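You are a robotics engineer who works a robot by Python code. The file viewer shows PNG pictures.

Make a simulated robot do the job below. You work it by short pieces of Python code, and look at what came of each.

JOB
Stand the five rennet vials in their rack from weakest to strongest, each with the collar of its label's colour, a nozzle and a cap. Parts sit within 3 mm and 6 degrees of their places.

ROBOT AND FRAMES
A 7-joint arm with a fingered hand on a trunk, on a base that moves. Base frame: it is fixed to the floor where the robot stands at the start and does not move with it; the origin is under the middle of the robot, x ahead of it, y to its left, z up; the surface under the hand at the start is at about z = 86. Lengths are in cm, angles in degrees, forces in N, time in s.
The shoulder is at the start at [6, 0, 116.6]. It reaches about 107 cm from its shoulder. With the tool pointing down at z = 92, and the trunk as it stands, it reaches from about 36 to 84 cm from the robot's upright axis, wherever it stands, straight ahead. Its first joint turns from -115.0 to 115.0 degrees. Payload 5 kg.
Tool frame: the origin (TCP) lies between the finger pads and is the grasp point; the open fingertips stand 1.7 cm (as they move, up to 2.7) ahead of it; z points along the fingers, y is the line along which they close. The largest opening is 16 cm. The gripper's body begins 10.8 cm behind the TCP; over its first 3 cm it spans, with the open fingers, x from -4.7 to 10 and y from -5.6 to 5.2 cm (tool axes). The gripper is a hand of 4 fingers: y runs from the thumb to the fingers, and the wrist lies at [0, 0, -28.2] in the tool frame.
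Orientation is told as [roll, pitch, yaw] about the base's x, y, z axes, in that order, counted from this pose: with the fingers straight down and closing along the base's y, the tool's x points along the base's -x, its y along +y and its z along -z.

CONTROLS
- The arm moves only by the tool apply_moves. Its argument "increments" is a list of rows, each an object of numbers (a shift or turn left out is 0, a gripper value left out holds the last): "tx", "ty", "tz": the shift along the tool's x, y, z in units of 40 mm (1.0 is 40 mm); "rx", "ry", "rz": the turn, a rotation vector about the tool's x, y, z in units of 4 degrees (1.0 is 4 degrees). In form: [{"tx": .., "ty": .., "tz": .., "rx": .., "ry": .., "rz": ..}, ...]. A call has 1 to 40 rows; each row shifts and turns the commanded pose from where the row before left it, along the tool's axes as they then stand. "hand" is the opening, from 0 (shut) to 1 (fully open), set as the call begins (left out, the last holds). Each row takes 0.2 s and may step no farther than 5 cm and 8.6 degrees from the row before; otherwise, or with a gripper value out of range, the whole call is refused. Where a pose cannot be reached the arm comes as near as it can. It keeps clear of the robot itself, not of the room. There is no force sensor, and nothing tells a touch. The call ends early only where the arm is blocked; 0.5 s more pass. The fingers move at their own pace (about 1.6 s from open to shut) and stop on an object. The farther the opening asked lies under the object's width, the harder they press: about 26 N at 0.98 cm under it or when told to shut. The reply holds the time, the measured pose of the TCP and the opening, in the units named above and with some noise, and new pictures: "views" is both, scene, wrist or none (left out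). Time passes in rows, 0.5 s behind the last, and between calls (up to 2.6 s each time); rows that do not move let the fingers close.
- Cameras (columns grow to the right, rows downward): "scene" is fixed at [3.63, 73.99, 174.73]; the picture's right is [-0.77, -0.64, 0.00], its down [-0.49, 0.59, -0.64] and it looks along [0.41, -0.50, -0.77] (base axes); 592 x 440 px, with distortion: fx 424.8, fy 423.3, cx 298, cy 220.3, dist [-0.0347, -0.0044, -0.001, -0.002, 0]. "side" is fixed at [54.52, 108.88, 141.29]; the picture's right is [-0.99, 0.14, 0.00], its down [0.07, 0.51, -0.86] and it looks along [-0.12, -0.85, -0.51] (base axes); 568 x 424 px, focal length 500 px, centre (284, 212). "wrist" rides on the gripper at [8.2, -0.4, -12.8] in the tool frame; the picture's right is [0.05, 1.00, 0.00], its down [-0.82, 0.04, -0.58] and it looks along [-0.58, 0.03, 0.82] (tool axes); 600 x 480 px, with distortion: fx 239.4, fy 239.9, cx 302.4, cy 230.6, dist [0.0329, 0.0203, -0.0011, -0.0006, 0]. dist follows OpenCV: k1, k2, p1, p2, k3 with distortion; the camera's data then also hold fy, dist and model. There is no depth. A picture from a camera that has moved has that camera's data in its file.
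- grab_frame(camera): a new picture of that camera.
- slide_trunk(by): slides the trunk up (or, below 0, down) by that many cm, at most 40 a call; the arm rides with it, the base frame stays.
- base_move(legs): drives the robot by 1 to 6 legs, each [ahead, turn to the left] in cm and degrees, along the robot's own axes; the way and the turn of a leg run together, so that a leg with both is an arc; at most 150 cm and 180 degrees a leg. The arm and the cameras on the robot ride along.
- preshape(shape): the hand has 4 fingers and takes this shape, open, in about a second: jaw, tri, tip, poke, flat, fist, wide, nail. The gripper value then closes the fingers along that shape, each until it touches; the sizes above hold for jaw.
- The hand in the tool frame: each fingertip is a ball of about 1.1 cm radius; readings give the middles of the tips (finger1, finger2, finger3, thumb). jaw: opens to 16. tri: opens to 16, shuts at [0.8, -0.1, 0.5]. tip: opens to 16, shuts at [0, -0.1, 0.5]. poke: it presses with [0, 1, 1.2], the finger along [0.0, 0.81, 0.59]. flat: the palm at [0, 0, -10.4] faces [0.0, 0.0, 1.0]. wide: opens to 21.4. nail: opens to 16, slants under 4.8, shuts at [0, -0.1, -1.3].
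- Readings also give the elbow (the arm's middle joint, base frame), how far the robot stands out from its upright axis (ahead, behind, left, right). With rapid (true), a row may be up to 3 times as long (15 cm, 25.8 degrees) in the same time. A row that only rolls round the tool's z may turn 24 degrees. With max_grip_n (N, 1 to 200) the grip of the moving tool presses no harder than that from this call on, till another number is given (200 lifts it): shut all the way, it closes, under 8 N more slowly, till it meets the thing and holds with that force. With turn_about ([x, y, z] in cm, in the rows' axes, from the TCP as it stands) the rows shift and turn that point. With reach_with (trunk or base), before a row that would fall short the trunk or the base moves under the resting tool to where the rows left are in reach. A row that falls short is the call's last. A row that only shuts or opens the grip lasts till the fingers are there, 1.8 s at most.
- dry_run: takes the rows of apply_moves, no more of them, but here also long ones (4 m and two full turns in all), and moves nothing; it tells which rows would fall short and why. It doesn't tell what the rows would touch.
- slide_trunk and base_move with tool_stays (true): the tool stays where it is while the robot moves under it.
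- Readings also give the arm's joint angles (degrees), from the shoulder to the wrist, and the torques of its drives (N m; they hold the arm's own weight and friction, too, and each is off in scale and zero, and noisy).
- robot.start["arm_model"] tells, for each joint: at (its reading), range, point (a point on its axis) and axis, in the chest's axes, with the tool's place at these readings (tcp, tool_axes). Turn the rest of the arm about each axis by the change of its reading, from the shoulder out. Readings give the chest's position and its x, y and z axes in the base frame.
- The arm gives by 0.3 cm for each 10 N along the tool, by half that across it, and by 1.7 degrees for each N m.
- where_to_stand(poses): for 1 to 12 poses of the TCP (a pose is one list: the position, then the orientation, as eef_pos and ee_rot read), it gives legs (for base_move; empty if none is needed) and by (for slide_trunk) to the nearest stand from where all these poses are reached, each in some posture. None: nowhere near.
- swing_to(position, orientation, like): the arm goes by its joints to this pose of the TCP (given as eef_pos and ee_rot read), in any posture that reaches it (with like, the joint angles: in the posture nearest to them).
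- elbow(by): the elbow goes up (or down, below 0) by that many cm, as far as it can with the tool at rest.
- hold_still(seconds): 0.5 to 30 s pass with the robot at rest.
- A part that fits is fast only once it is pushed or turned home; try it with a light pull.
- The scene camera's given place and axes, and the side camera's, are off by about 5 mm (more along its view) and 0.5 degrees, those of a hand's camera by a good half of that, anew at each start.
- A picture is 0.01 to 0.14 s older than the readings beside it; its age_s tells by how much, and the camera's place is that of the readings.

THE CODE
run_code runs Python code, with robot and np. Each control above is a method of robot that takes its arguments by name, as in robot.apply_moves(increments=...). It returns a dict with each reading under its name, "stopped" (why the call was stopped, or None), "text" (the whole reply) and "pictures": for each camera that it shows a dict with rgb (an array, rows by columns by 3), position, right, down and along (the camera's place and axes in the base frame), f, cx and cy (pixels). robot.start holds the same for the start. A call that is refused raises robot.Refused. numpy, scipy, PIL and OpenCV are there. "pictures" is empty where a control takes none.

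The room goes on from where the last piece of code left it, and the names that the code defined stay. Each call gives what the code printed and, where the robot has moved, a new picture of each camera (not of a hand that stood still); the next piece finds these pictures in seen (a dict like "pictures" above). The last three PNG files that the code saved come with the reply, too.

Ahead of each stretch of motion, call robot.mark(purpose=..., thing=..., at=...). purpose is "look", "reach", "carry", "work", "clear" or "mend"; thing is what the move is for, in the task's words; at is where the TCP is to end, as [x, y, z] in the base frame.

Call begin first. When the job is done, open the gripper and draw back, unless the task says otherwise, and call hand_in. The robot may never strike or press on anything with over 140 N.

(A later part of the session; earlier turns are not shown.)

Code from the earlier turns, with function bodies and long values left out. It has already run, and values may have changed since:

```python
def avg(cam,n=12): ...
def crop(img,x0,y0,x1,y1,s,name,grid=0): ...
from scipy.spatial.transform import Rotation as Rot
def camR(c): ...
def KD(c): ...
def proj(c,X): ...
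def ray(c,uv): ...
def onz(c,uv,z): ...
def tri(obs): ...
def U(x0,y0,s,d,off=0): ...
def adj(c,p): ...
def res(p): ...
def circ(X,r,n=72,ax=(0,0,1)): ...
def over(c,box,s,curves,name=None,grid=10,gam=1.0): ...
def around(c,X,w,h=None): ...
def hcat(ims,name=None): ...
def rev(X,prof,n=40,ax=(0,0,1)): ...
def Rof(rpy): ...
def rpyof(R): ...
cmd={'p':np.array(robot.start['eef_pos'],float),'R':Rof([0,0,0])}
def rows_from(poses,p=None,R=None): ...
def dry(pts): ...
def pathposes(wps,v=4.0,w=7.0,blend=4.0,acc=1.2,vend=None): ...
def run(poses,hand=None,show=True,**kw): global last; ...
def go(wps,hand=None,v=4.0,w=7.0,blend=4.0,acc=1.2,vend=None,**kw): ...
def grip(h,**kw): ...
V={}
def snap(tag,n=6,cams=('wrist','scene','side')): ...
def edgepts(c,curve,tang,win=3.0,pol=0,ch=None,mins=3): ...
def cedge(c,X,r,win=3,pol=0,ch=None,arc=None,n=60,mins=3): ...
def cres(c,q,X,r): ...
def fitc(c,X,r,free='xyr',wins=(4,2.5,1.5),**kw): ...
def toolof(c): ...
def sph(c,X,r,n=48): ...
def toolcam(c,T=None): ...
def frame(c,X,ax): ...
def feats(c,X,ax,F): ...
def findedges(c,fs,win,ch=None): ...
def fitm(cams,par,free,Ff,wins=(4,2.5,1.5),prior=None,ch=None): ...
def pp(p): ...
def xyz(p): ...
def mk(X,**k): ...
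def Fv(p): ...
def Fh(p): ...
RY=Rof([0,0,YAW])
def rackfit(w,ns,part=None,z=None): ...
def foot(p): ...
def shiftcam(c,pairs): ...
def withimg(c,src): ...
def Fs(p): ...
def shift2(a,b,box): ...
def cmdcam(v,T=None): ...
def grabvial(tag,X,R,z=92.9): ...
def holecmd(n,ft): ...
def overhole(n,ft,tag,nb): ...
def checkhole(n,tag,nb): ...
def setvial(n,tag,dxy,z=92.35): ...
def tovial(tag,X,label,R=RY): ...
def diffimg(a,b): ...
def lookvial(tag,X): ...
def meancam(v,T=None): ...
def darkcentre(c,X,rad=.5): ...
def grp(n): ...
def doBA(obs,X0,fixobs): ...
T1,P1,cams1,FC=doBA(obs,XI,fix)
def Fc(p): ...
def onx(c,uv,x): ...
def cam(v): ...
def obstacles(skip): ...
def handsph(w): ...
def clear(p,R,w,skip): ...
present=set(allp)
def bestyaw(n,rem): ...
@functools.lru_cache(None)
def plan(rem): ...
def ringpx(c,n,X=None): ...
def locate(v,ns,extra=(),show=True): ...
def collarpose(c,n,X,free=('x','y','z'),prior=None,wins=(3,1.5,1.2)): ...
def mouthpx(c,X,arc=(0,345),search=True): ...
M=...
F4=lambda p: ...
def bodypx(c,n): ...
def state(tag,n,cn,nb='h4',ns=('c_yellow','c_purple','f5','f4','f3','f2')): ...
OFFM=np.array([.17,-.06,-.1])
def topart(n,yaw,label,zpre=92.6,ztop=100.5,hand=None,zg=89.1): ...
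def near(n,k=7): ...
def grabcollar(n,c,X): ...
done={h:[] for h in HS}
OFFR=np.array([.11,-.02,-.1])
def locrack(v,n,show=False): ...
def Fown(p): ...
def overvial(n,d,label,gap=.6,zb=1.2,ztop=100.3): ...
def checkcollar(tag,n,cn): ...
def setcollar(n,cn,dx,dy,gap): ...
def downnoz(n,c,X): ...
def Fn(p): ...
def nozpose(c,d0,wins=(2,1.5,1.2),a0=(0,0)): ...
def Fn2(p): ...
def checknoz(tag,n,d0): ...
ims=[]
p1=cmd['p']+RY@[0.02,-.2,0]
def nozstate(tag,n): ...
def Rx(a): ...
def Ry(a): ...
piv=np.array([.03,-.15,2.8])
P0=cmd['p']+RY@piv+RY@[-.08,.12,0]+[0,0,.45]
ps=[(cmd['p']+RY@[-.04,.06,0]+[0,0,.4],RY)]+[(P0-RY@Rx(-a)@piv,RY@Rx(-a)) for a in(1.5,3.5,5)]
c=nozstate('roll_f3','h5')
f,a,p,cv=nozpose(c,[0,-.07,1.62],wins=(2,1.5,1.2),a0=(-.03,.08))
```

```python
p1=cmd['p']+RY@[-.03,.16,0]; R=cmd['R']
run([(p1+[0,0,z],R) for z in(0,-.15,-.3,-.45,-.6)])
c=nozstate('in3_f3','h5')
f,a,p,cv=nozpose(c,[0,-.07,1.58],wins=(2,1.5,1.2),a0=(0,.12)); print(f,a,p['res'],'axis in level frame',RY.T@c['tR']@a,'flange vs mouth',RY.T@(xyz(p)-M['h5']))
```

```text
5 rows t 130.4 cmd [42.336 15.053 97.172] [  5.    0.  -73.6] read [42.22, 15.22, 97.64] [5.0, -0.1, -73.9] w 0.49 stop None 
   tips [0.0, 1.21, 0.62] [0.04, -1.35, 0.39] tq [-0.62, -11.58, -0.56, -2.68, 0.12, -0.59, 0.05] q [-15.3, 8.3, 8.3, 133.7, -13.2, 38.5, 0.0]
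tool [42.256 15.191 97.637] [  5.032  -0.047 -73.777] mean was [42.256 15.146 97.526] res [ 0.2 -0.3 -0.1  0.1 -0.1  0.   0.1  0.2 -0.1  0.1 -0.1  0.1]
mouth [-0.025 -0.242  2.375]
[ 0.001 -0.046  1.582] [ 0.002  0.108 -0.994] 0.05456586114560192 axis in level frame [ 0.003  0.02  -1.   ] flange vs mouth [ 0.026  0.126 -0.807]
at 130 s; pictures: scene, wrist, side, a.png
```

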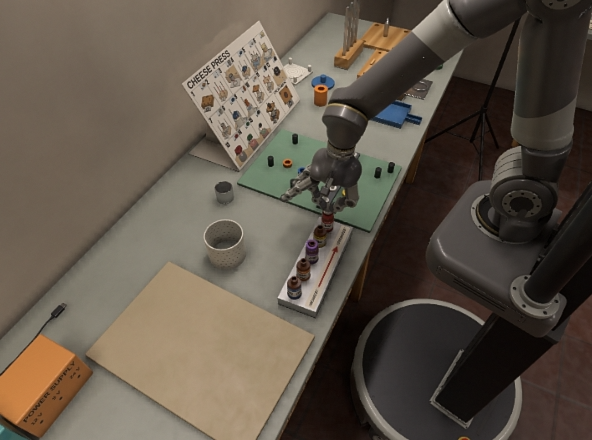

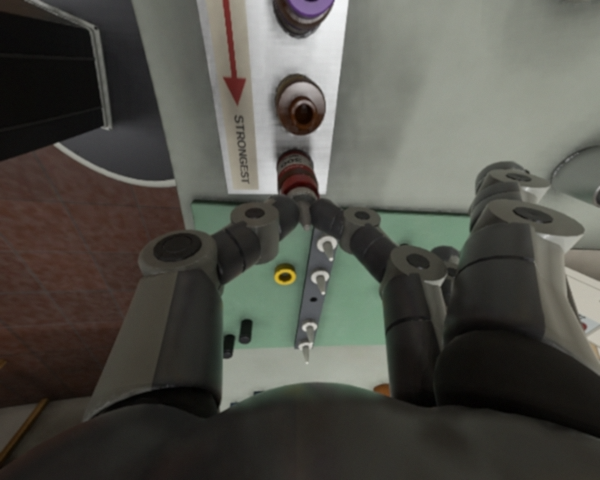

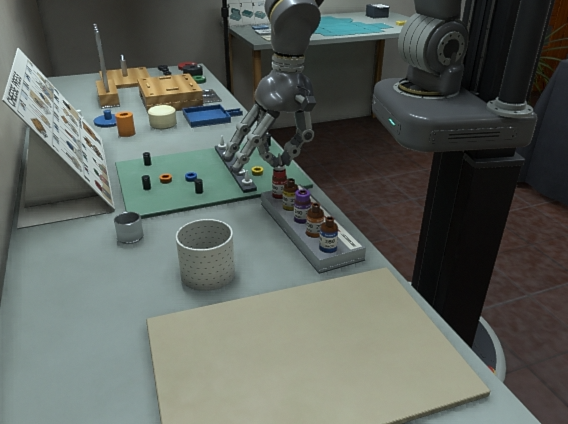

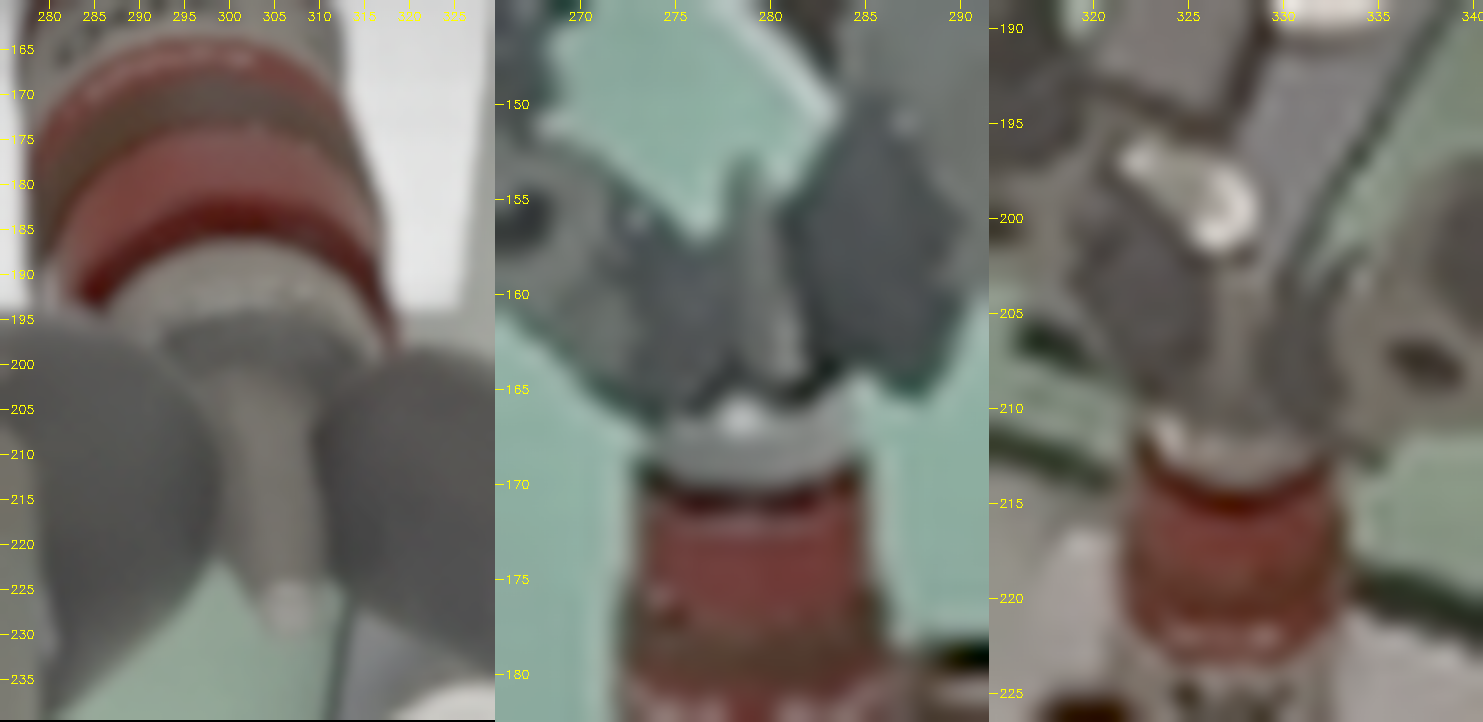

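```python
p1=cmd['p']+RY@[0,-.06,0]; R=cmd['R']
run([(p1+[0,0,z],R) for z in(-.17,-.35,-.5)])
c=nozstate('in4_f3','h5')
f,a,p,cv=nozpose(c,[0,-.07,1.52],wins=(2,1.5,1.2),a0=(0,.12)); print(f,a,p['res'],'axis in level frame',RY.T@c['tR']@a,'flange vs mouth',RY.T@(xyz(p)-M['h5']))
```

```text
3 rows t 131.2 cmd [42.279 15.036 96.672] [  5.    0.  -73.6] read [42.07, 15.2, 97.65] [5.3, 0.0, -73.8] w 0.53 stop None 
   tips [0.03, 1.39, 0.54] [0.04, -1.35, 0.39] tq [-0.65, -7.96, -0.49, -0.68, 0.26, -0.3, 0.07] q [-15.3, 8.4, 8.3, 134.0, -13.1, 37.8, 0.3]
tool [42.166 15.177 97.514] [  5.202   0.003 -73.764] mean was [42.142 15.108 97.278] res [ 0.  -0.3  0.   0.1  0.1  0.   0.   0.2  0.1  0.2  0.   0.1]
mouth [-0.039 -0.148  2.26 ]
[ 0.009 -0.006  1.526] [-0.012  0.121 -0.993] 0.05788826587334512 axis in level frame [-0.012  0.03  -0.999] flange vs mouth [ 0.048  0.075 -0.744]
at 131 s; pictures: scene, wrist, side, a.png
```

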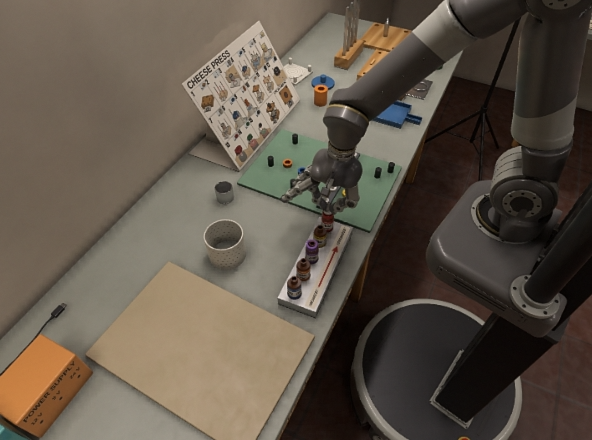

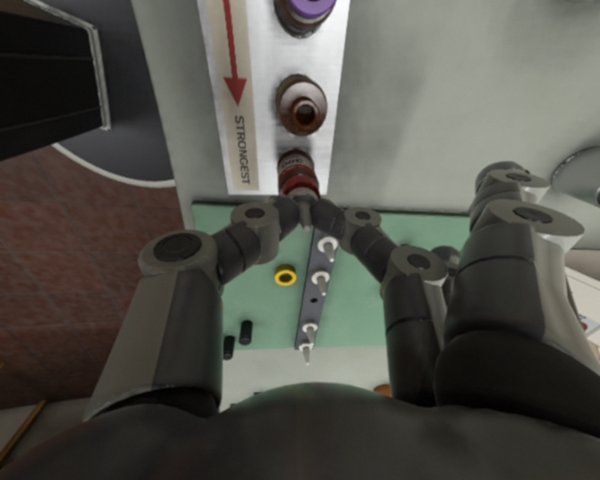

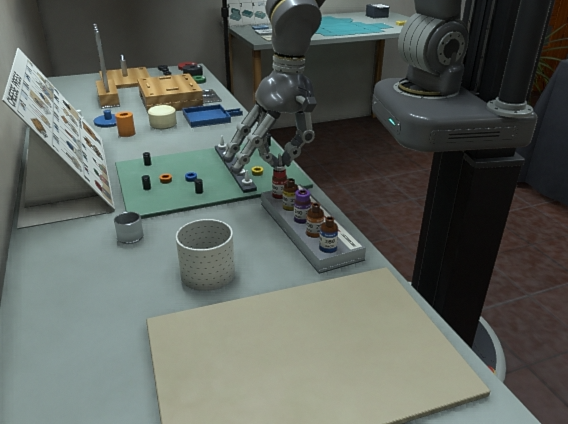

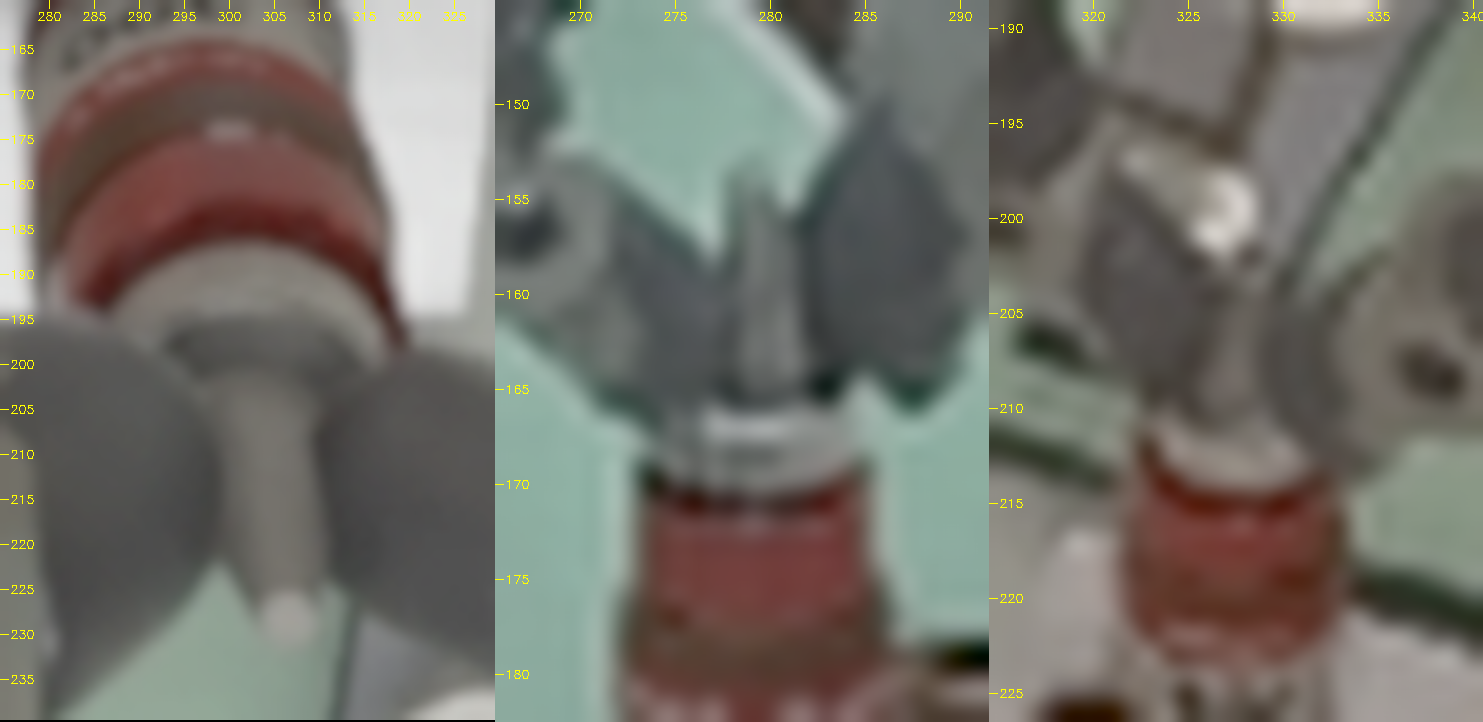

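```python
robot.mark(purpose="work",thing="nozzle: light pull",at=[42.2,15.2,98.1])
go([(np.r_[cmd['p'][:2]+(RY@[.05,0,0])[:2],98.15],cmd['R'])],v=.5,acc=.3)
c=nozstate('pull_f3','h5')
print('vial in side',shift2(V['in4_f3']['side'],V['pull_f3']['side'],(272,181,282,194)),'in wrist',shift2(V['in4_f3']['wrist'],V['pull_f3']['wrist'],(284,158,312,180)))
```

```text
5 rows t 132.6 cmd [42.265 15.084 98.15 ] [  5.    0.  -73.6] read [42.01, 15.11, 98.28] [4.9, 0.0, -73.8] w 0.4 stop None 
   tips [-0.02, 1.24, 0.71] [-0.02, -1.49, 0.39] tq [-1.07, -16.11, -0.28, -5.25, 0.15, -0.28, 0.06] q [-15.2, 7.4, 8.4, 133.8, -13.2, 39.6, -0.6]
tool [42.054 15.136 98.195] [  4.936   0.006 -73.731] mean was [42.08  15.098 98.191] res [ 0.1 -0.1 -0.  -0.1 -0.   0.   0.1  0.2 -0.1  0.1 -0.2 -0.1]
mouth [-0.031 -0.078  2.95 ]
vial in side (array([ 0.33, -2.01]), 0.92) in wrist (array([ 0.87, -0.66]), 0.95)
at 133 s; pictures: scene, wrist, side, a.png
```

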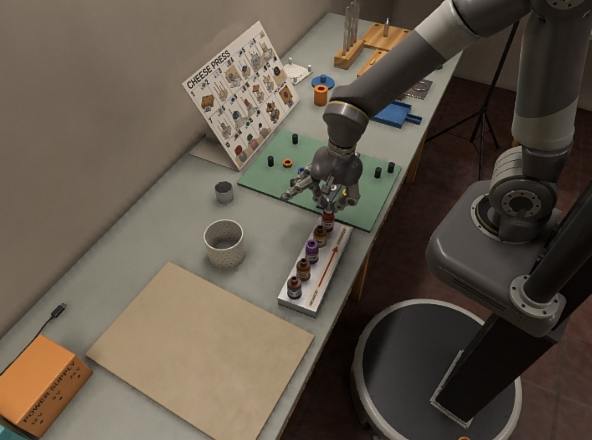

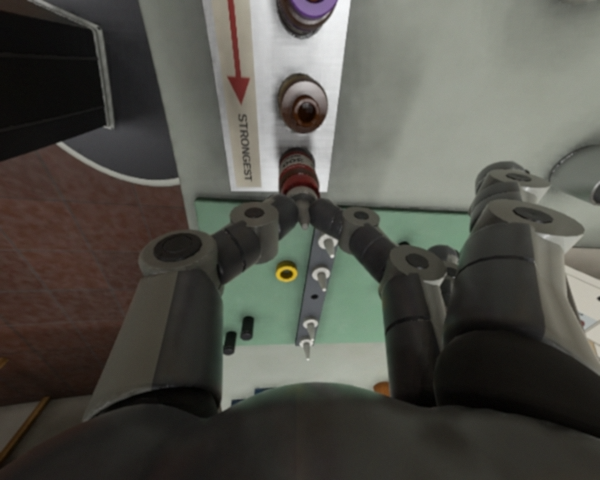

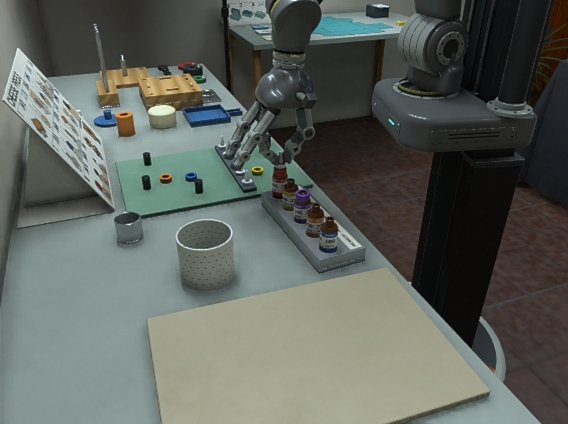

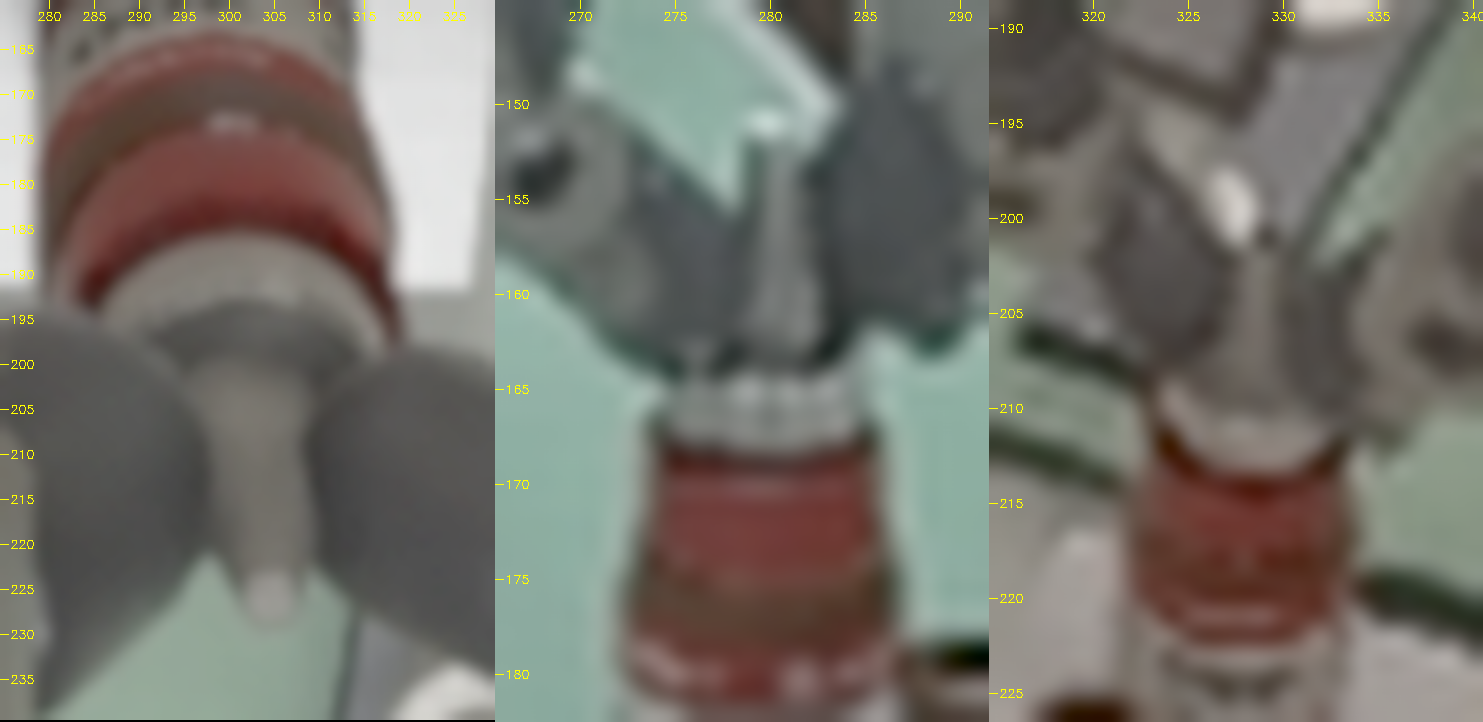

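```python
go([(np.r_[cmd['p'][:2]+(RY@[0,.13,0])[:2],97.58],cmd['R'])],v=.35,acc=.3)
robot.mark(purpose="clear",thing="nozzle on the red vial",at=[42.3,15.2,101.5])
grip(3.2/16); v=snap('rel_f3'); done['h5'].append('nozzle')
c=locrack(v,'h5')
def Fnf(p): return [('c',1.15,0,-105,105,24,-1),('c',p['rt'],2.57,0,340,16,0)]
pz,cvz,E=fitm(c,mk(M['h5']+[0,0,.6],rt=.22),['x','y','z','rt'],Fnf,wins=(3,1.5,1.2)); print('nozzle',pp(pz))
over(c,(270,155,335,240),9,cvz[0],'b.png',gam=.7)
def topart(n,R,label,zpre=92.6,ztop=101.5,hand=None,zg=89.1,pin=(0,0,.5)):
    X=P1[n]; robot.mark(purpose="reach",thing=label,at=[round(X[0],1),round(X[1],1),zg])
    t=(X-R@np.array(pin))*[1,1,0]+OFFM
    a=np.r_[cmd['p'][:2],ztop+2]; b=t+[0,0,min(ztop,zpre+5.5)]
    go([(a,cmd['R']),(b,R),(t+[0,0,zpre],R)],blend=[2.5,3.5],w=8,hand=hand,vend=.8)
    return snap('pre_'+n)
v=topart('capB',Rof([0,0,-5])@Rx(-4),'cap',zpre=93.2,zg=90.2)
c=locate(v,near('capB'))
def Fcap(p): return [('c',p['R'],0,90,270,18,0),('c',p['R'],-p['H'],-70,70,12,1),('l',p['R'],-p['H']+.2,p['R'],-.2,1,8,1),('l',p['R'],-p['H']+.2,p['R'],-.2,-1,8,1)]
p,cv,E=fitm(c,mk(P1['capB'],R=.8,H=2.9),['x','y','R','H'],Fcap,wins=(3,1.5,1.2)); print(pp(p),c['tR'].T@(xyz(p)-c['tp']))
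over(c,(260,150,345,235),9,cv[0],'a.png',gam=.6);
```

```text
3 rows t 133.4 cmd [42.389 15.121 97.58 ] [  5.    0.  -73.6] read [42.17, 15.22, 97.87] [4.9, 0.0, -73.8] w 0.4 stop None 
   tips [-0.02, 1.24, 0.71] [-0.02, -1.49, 0.39] tq [0.0, -16.38, -0.31, -4.22, 0.25, -0.3, 0.0] q [-15.2, 8.2, 8.3, 133.7, -13.2, 38.8, -0.2]
1 rows t 134.9 cmd [42.389 15.121 97.58 ] [  5.    0.  -73.6] read [42.04, 15.06, 97.8] [4.9, 0.0, -73.8] w 3.16 stop None 
   tips [0.08, 2.68, 0.59] [-0.06, -2.91, 0.4] tq [-0.38, -16.64, -0.3, -4.76, 0.23, -0.42, 0.01] q [-15.2, 8.2, 8.3, 133.8, -13.2, 38.6, -0.1]
tool [42.2   15.151 97.688] [  4.967   0.028 -73.752] mean was [42.197 15.076 97.699] res [ 0.2 -0.2 -0.   0.   0.  -0.   0.1  0.2 -0.  -0.1 -0.7  0.2  0.  -0.1]
nozzle x=42.082 y=15.621 z=96.497 rt=-0.000 res=0.269 n=39.000
16 rows t 138.5 cmd [71.389  4.921 93.1  ] [ 4.  0. -5.] read [71.13, 4.87, 93.02] [4.0, -0.1, -5.1] w 3.16 stop None 
   tips [0.08, 2.68, 0.59] [-0.06, -2.91, 0.4] tq [0.04, -36.15, 1.52, -5.88, 0.44, -0.17, 0.07] q [5.7, 46.7, 12.8, 79.1, -23.8, 63.9, -95.4]
   c_orange [0.221 1.653] 0.16 1.0 [1.384 0.857]
   c_blue [0.995 2.296] 0.18 0.55 [1.382 0.881]
   c_yellow [0. 0.] nan 0.0 [1.4  0.85]
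tool [71.167  4.881 93.026] [ 4.046  0.011 -5.058] mean was [71.258  4.882 93.041] res [-0.  -0.2]
x=71.226 y=5.100 z=90.159 R=0.879 H=3.006 res=0.097 n=46.000 [-0.04   0.021  2.876]
at 139 s; pictures: scene, wrist, side, b.png, a.png
```

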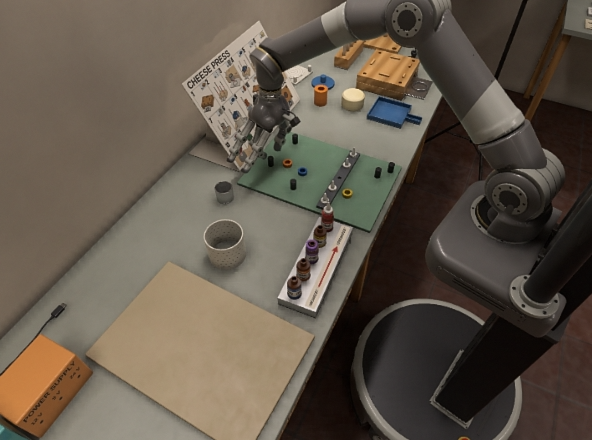

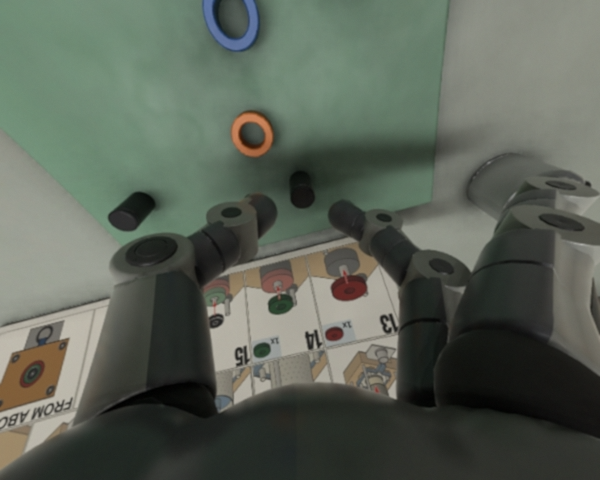

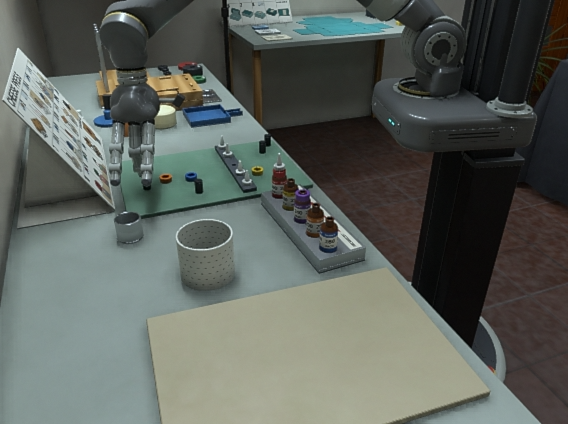

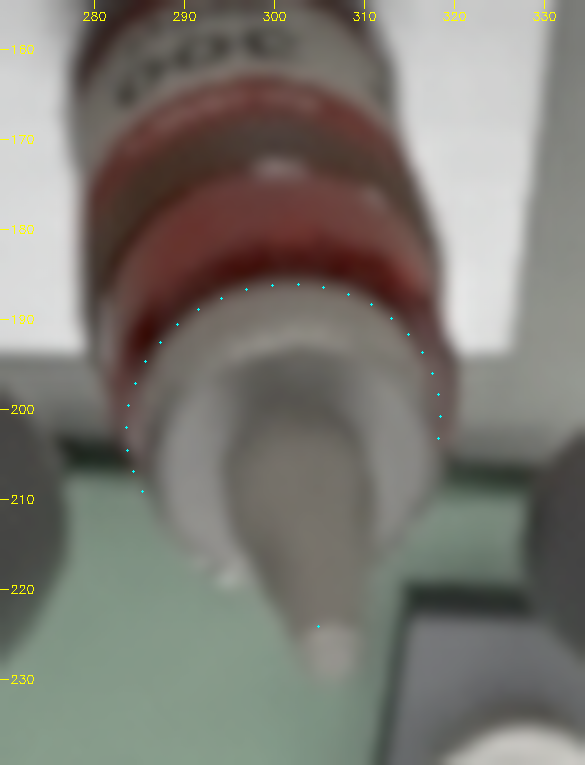

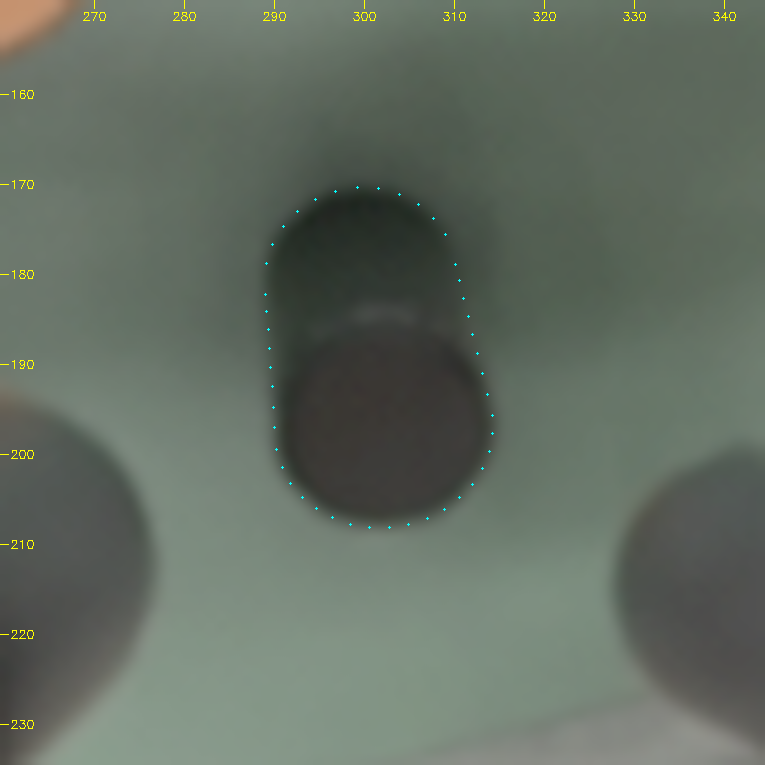

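```python
def Fcap(p): return [('c',.88,0,135,225,12,0),('c',.88,-3.0,-70,70,16,0),('l',.88,-2.9,.88,-2.2,1,4,0),('l',.88,-2.9,.88,-2.2,-1,4,0)]
def cappose(c,d0,a0=None,wins=(2,1.5,1.2)):
    X=c['tp']+c['tR']@d0; a=np.array([0,0,1.]) if a0 is None else c['tR']@a0
    p,cv,E=fitm(c,mk(X,ax=a[0]/a[2],ay=a[1]/a[2]),['x','y','ax','ay'],Fcap,wins=wins)
    a=np.array([p['ax'],p['ay'],1]);a/=np.linalg.norm(a)
    return c['tR'].T@(xyz(p)-c['tp']),c['tR'].T@a,p,cv
def grabcap(n,c,X):
    R=cmd['R']; tgt=cmd['p']+(np.r_[X[:2],89.56]-R@[0,-.02,.5]-c['tp'])
    go([(tgt+[0,0,1.6],R),(tgt,R)],v=1.6,acc=.7,vend=.35,blend=1.2)
    v=snap('at_'+n);c=locate(v,near(n),show=False); f,a,p,cv=cappose(c,c['tR'].T@(X-c['tp']),wins=(3,1.5,1.2)); print('before',f,a,round(p['res'],2)); i0=over(c,(270,165,335,240),8,cv[0],gam=.6)
    e=f-a*.6-[0,-.02,.5]
    if np.abs(e[:2]).max()>.5: print('far off'); return None,None
    if abs(e[0])>.13 or abs(e[1])>.2: go([(cmd['p']+R@(e*[1,1,0]),R)],v=.5,acc=.5)
    run([(cmd['p'],R)]*4,hand=0,max_grip_n=9)
    v=snap('grip_'+n);c=locate(v,near(n),show=False); f,a,p,cv=cappose(c,c['tR'].T@(X-c['tp']),wins=(3,1.5,1.2)); print('held',f,a,round(p['res'],2),'mouth',f-3*a)
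    hcat([i0,over(c,(270,165,335,240),8,cv[0],gam=.6)],'a.png'); return f,a
f,a=grabcap('capB',c,xyz(p))
```

```text
6 rows t 140.0 cmd [71.447  5.126 90.134] [ 4.  0. -5.] read [71.3, 5.17, 90.08] [4.0, -0.1, -5.1] w 3.16 stop None 
   tips [0.08, 2.68, 0.59] [-0.06, -2.91, 0.4] tq [-0.29, -36.37, 1.67, -5.74, 0.38, -0.12, -0.02] q [4.5, 49.1, 11.3, 79.1, -22.1, 60.7, -94.8]
tool [71.322  5.123 90.115] [ 4.054  0.011 -5.057] mean was [71.36   5.142 90.122] res [-0.  -0.1]
before [ 0.108 -0.056 -0.048] [ 0.003  0.058 -0.998] 0.07
4 rows t 141.9 cmd [71.447  5.126 90.134] [ 4.  0. -5.] read [71.29, 5.2, 90.1] [4.0, -0.1, -5.1] w 1.43 stop None 
   tips [-0.04, 1.69, 0.64] [0.01, -1.78, 0.39] tq [-0.53, -35.96, 1.4, -5.79, 0.35, -0.07, 0.0] q [4.5, 49.0, 11.4, 79.2, -22.1, 60.7, -94.8]
tool [71.318  5.146 90.13 ] [ 4.053  0.004 -5.052] mean was [71.352  5.162 90.136] res [-0.  -0.1]
held [ 0.024  0.107 -0.022] [-0.013  0.081 -0.997] 0.07 mouth [ 0.064 -0.136  2.968]
at 142 s; pictures: scene, wrist, side, a.png
```

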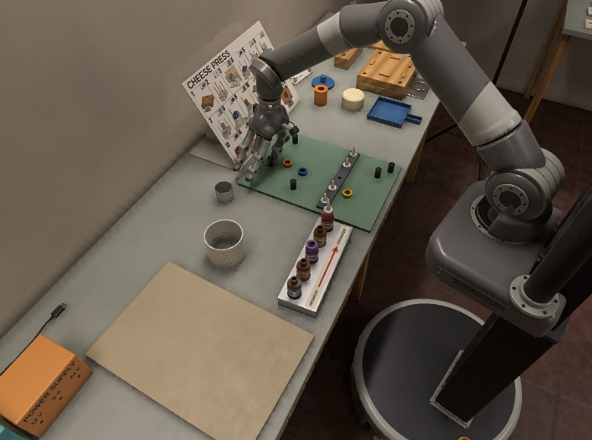

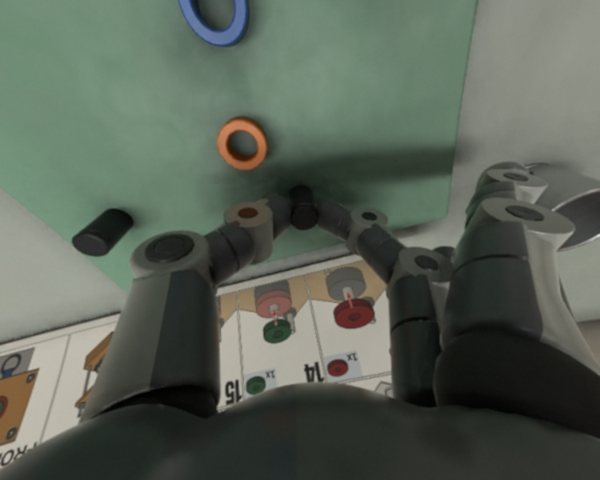

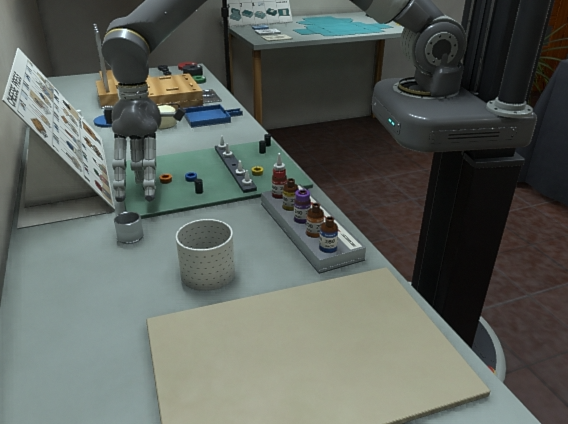

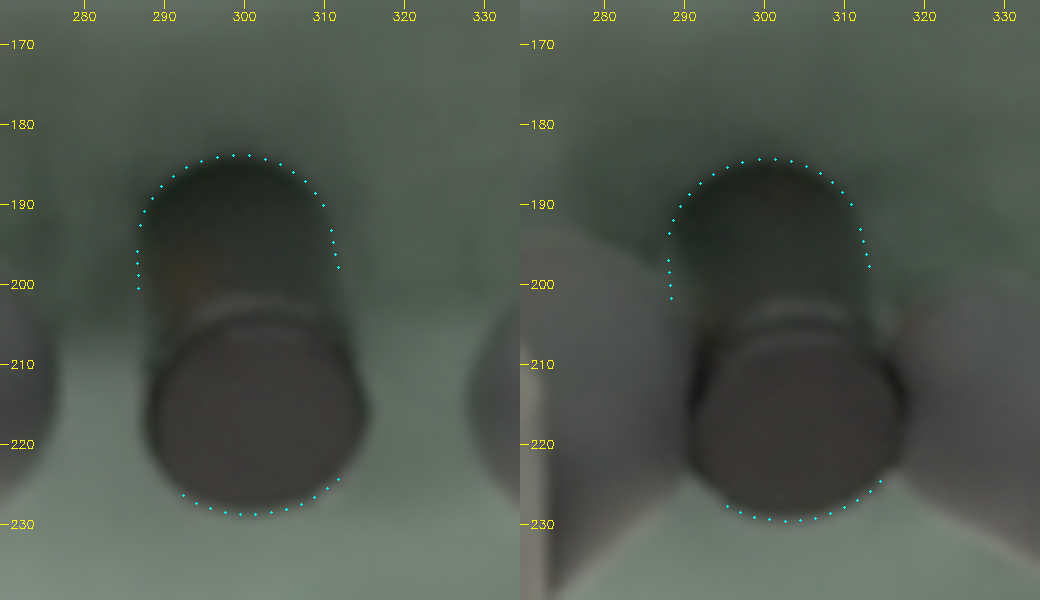

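```python
def nozon(v,n):
    c=locrack(v,n); a0=c['tR'].T@[0,0,1]; f,a,p,cv=nozpose(c,c['tR'].T@(M[n]+[0,0,.6]-c['tp']),wins=(3,1.5,1.2),a0=a0[:2]); 
    X=xyz(p); print('nozzle flange',X,'axis',np.round([p['ax'],p['ay']],3),round(p['res'],2)); return X,c,cv
NZ={}
NZ['h5'],c,cv=nozon(V['rel_f3'],'h5'); over(c,(270,165,335,240),8,cv[0],'b.png',gam=.7)
RC=RY@Rx(-4.3)
def overnoz(n,f,a,label,gap=.7):
    mo=f-3*a; t=NZ[n]+[0,0,2.57+gap]-RC@mo+OFFR
    robot.mark(purpose="carry",thing=label,at=[round(t[0],1),round(t[1],1),round(t[2]-gap-2.57,1)])
    go([(np.r_[cmd['p'][:2],103.5],cmd['R']),(t+[0,0,2.2],RC),(t,RC)],blend=[7,2.2],w=8,vend=.5)
def checkcap(tag,n,f,a):
    v=snap(tag,n=8); c=locrack(v,n); f,a,p,cv=cappose(c,f,a,wins=(1.5,1.2)); mo=c['tp']+c['tR']@(f-3*a)
    F=lambda p:[('c',1.15,-.6,-80,80,26,0)]
    pn,cn,E=fitm(c,mk(NZ[n]),['x','y'],F,wins=(2,1.5,1.2))
    print('cap',f,a,round(p['res'],2),'level axis',RY.T@c['tR']@a,'| nozzle moved',RY.T@(xyz(pn)-NZ[n]),round(pn['res'],2),'| tip - cap mouth (level)',RY.T@(NZ[n]+[0,0,2.57]-mo))
    sd=withimg(FC['side'],v['side'])
    hcat([over(c,(270,145,335,240),8,cv[0]+cn[0],gam=.7),over(sd,around(sd,M[n]+[0,0,3],18,24),16,[],gam=.6)],'a.png'); return c,f,a,RY.T@((NZ[n]+xyz(pn))/2+[0,0,2.57]-mo)
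present.discard('capB')
overnoz('h5',f,a,"cap to the red vial's nozzle")
c,f,a,e=checkcap('nr_capB','h5',f,a)
```

```text
tool [42.2   15.151 97.688] [  4.967   0.028 -73.752] mean was [42.197 15.076 97.699] res [ 0.2 -0.2 -0.   0.   0.  -0.   0.1  0.2 -0.  -0.1 -0.7  0.2  0.  -0.1]
nozzle flange [42.365 15.151 95.85 ] axis [-0.082  0.076] 0.12
19 rows t 146.1 cmd [ 42.41   15.045 101.99 ] [  4.3   0.  -73.6] read [42.3, 15.05, 101.98] [4.2, 0.0, -73.7] w 1.43 stop None 
   tips [-0.04, 1.69, 0.64] [0.01, -1.78, 0.39] tq [-0.91, -15.32, -0.47, -5.71, 0.14, -0.44, 0.01] q [-14.7, 3.6, 8.5, 131.0, -14.2, 48.1, -4.5]
tool [ 42.297  15.055 102.005] [  4.307  -0.033 -73.681] mean was [ 42.287  15.034 101.968] res [ 0.  -0.1  0.   0.  -0.   0.1  0.2  0.2 -0.   0. ]
cap [-0.052  0.147 -0.018] [-0.026  0.09  -0.996] 0.09 level axis [-0.026  0.015 -1.   ] | nozzle moved [-0.004  0.019  0.   ] 0.11 | tip - cap mouth (level) [ 0.048 -0.007  0.616]
at 146 s; pictures: scene, wrist, side, b.png, a.png
```

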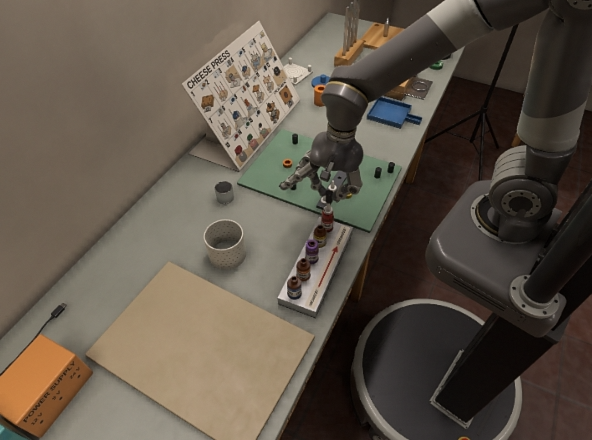

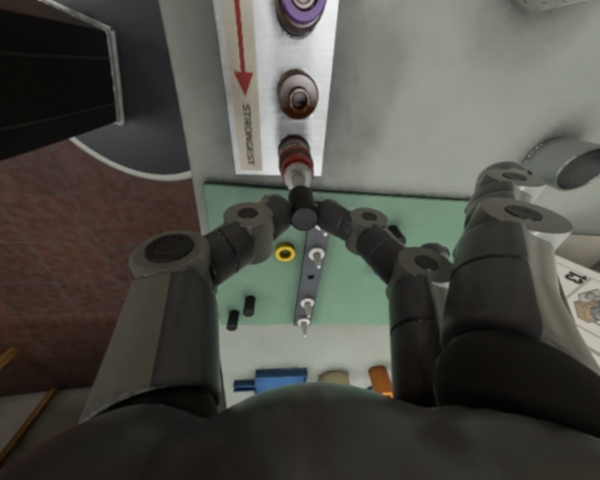

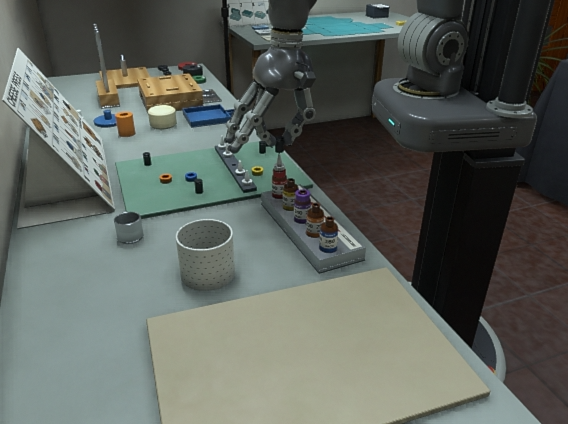

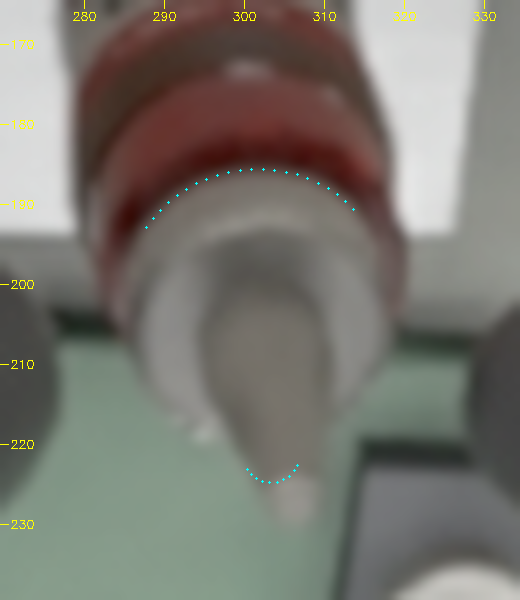

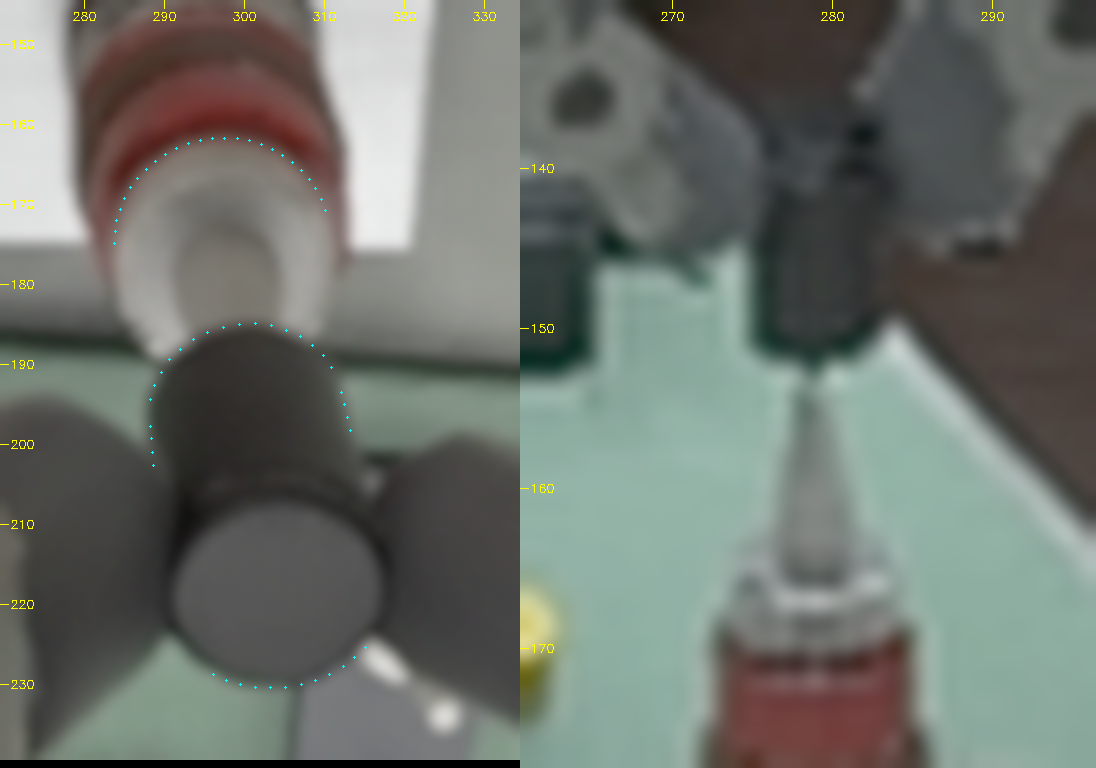

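```python
robot.mark(purpose="work",thing="cap: push onto the red vial's nozzle",at=[42.3,15.1,98.7])
p1=cmd['p']+RY@[.03,.0,0]
go([(p1+[0,0,-3.0],RC)],v=.7,acc=.35,vend=.15,hand=0,max_grip_n=13)
def capstate(tag,n,f,a):
    v=snap(tag,n=8); c=locrack(v,n); f,a,p,cv=cappose(c,f,a,wins=(2.5,1.5,1.2)); print('cap',f,a,round(p['res'],2),'top vs flange',RY.T@(xyz(p)-NZ[n]))
    sd=withimg(FC['side'],v['side']);sc=withimg(FC['scene'],v['scene'])
    hcat([over(c,(275,160,330,240),9,cv[0],gam=.6,grid=5),over(sd,around(sd,M[n]+[0,0,1.5],13,19),19,[],gam=.6,grid=5),over(sc,around(sc,M[n]+[0,0,1.5],13,19),19,[],gam=.6,grid=5)],'a.png'); return c,f,a
c,f,a=capstate('in_capB','h5',f,a)
```

```text
8 rows t 147.9 cmd [42.401 15.074 98.99 ] [  4.3   0.  -73.6] read [42.21, 14.94, 99.16] [4.3, 0.0, -73.7] w 1.33 stop None 
   tips [-0.04, 1.69, 0.64] [0.01, -1.78, 0.39] tq [-0.63, -15.65, -0.39, -4.28, 0.26, -0.36, 0.02] q [-14.9, 7.0, 8.4, 132.5, -13.6, 42.3, -1.9]
tool [42.317 15.076 99.125] [  4.309   0.034 -73.713] mean was [42.285 15.029 99.109] res [ 0.3 -0.1 -0.1 -0.  -0.1  0.1 -0.1  0.2 -0.1 -0.1]
cap [-0.148  0.228 -0.012] [-0.15   0.141 -0.979] 0.18 top vs flange [-0.207  0.16  -3.305]
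at 148 s; pictures: scene, wrist, side, a.png
```

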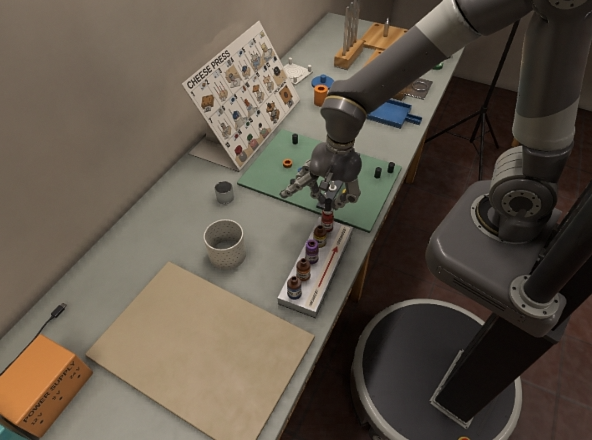

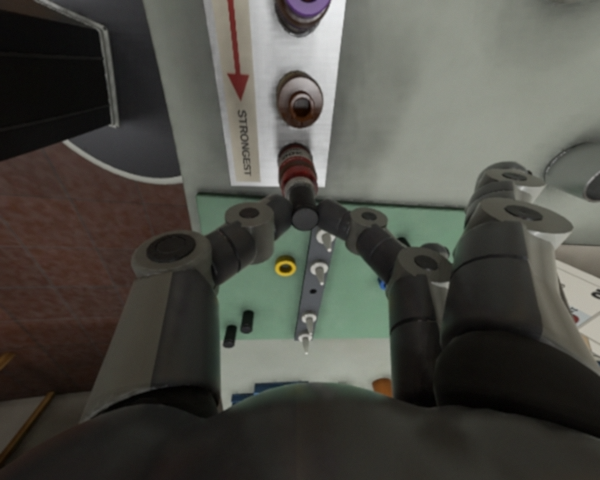

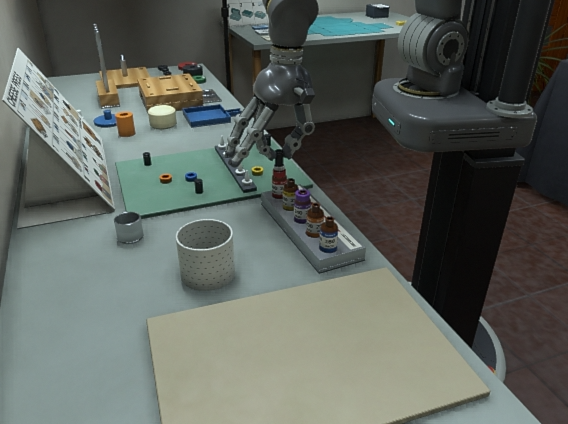

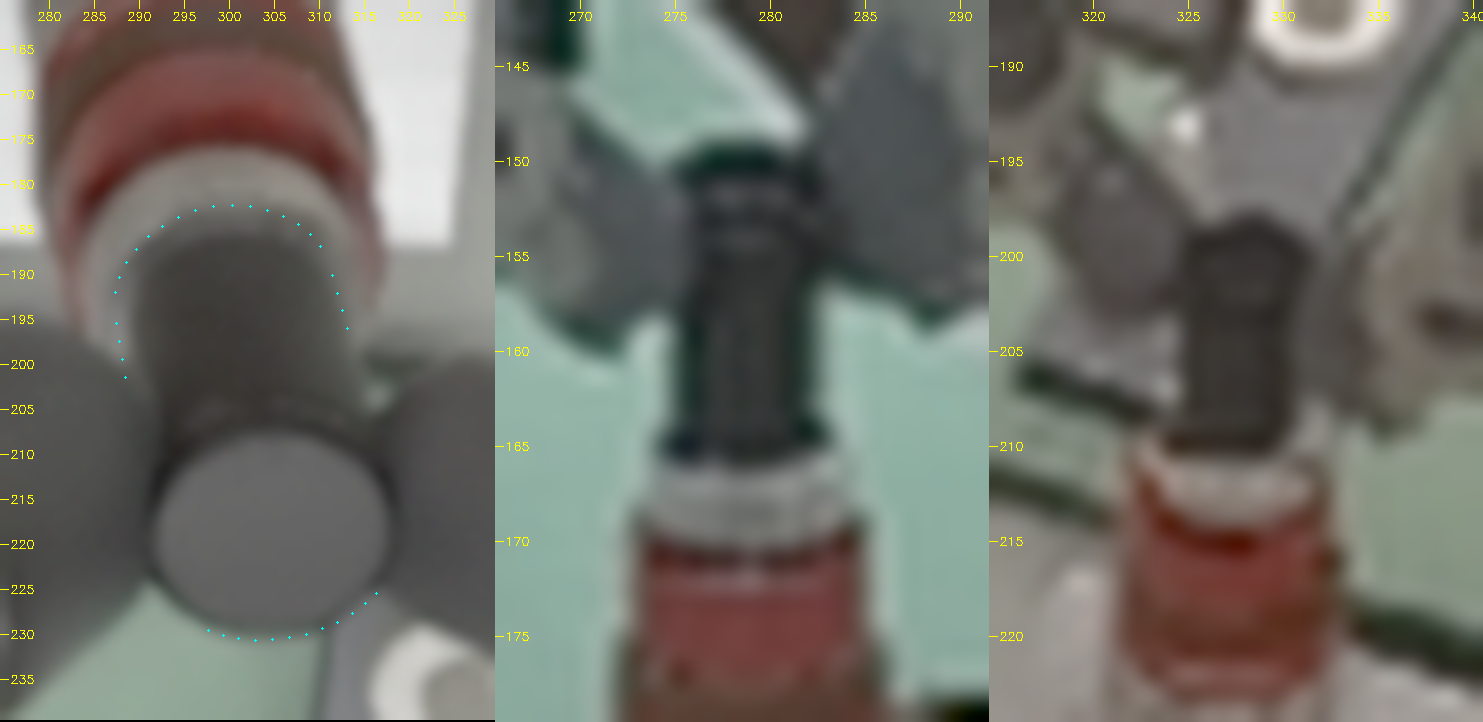

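```python
def Fcap(p): return [('c',.88,0,135,225,12,1),('c',.88,-3.0,-70,70,16,1),('l',.88,-2.9,.88,-2.2,1,4,1),('l',.88,-2.9,.88,-2.2,-1,4,1)]
f,a=np.array([-.05,.15,-.02]),np.array([-.026,.09,-.996])
go([(cmd['p']+[0,0,-.75],RC)],v=.2,acc=.2,hand=0,max_grip_n=16)
c,f1,a1=capstate('in2_capB','h5',f,a)
print('top in hand',shift2(V['in_capB']['wrist'],V['in2_capB']['wrist'],(292,203,317,226)),'side top',shift2(V['in_capB']['side'],V['in2_capB']['side'],(275,147,283,155)))
```

```text
5 rows t 149.0 cmd [42.401 15.074 98.24 ] [  4.3   0.  -73.6] read [42.15, 15.07, 98.92] [4.4, 0.0, -73.7] w 1.48 stop None 
   tips [0.06, 1.78, 0.41] [-0.06, -1.7, 0.31] tq [-0.58, -10.35, -0.45, -1.77, 0.28, -0.19, -0.01] q [-14.9, 7.2, 8.4, 132.8, -13.5, 41.4, -1.5]
tool [42.291 15.077 98.776] [  4.434  -0.026 -73.682] mean was [42.241 15.037 98.648] res [ 0.1 -0.1 -0.1  0.   0.   0.1  0.1  0.3 -0.   0.1  0.1 -0.1]
cap [-0.287  0.365 -0.003] [-0.144  0.161 -0.976] 0.25 top vs flange [-0.338  0.272 -2.957]
top in hand (array([1.41, 1.6 ]), 0.97) side top (array([0.39, 0.51]), 0.94)
at 149 s; pictures: scene, wrist, side, a.png
```

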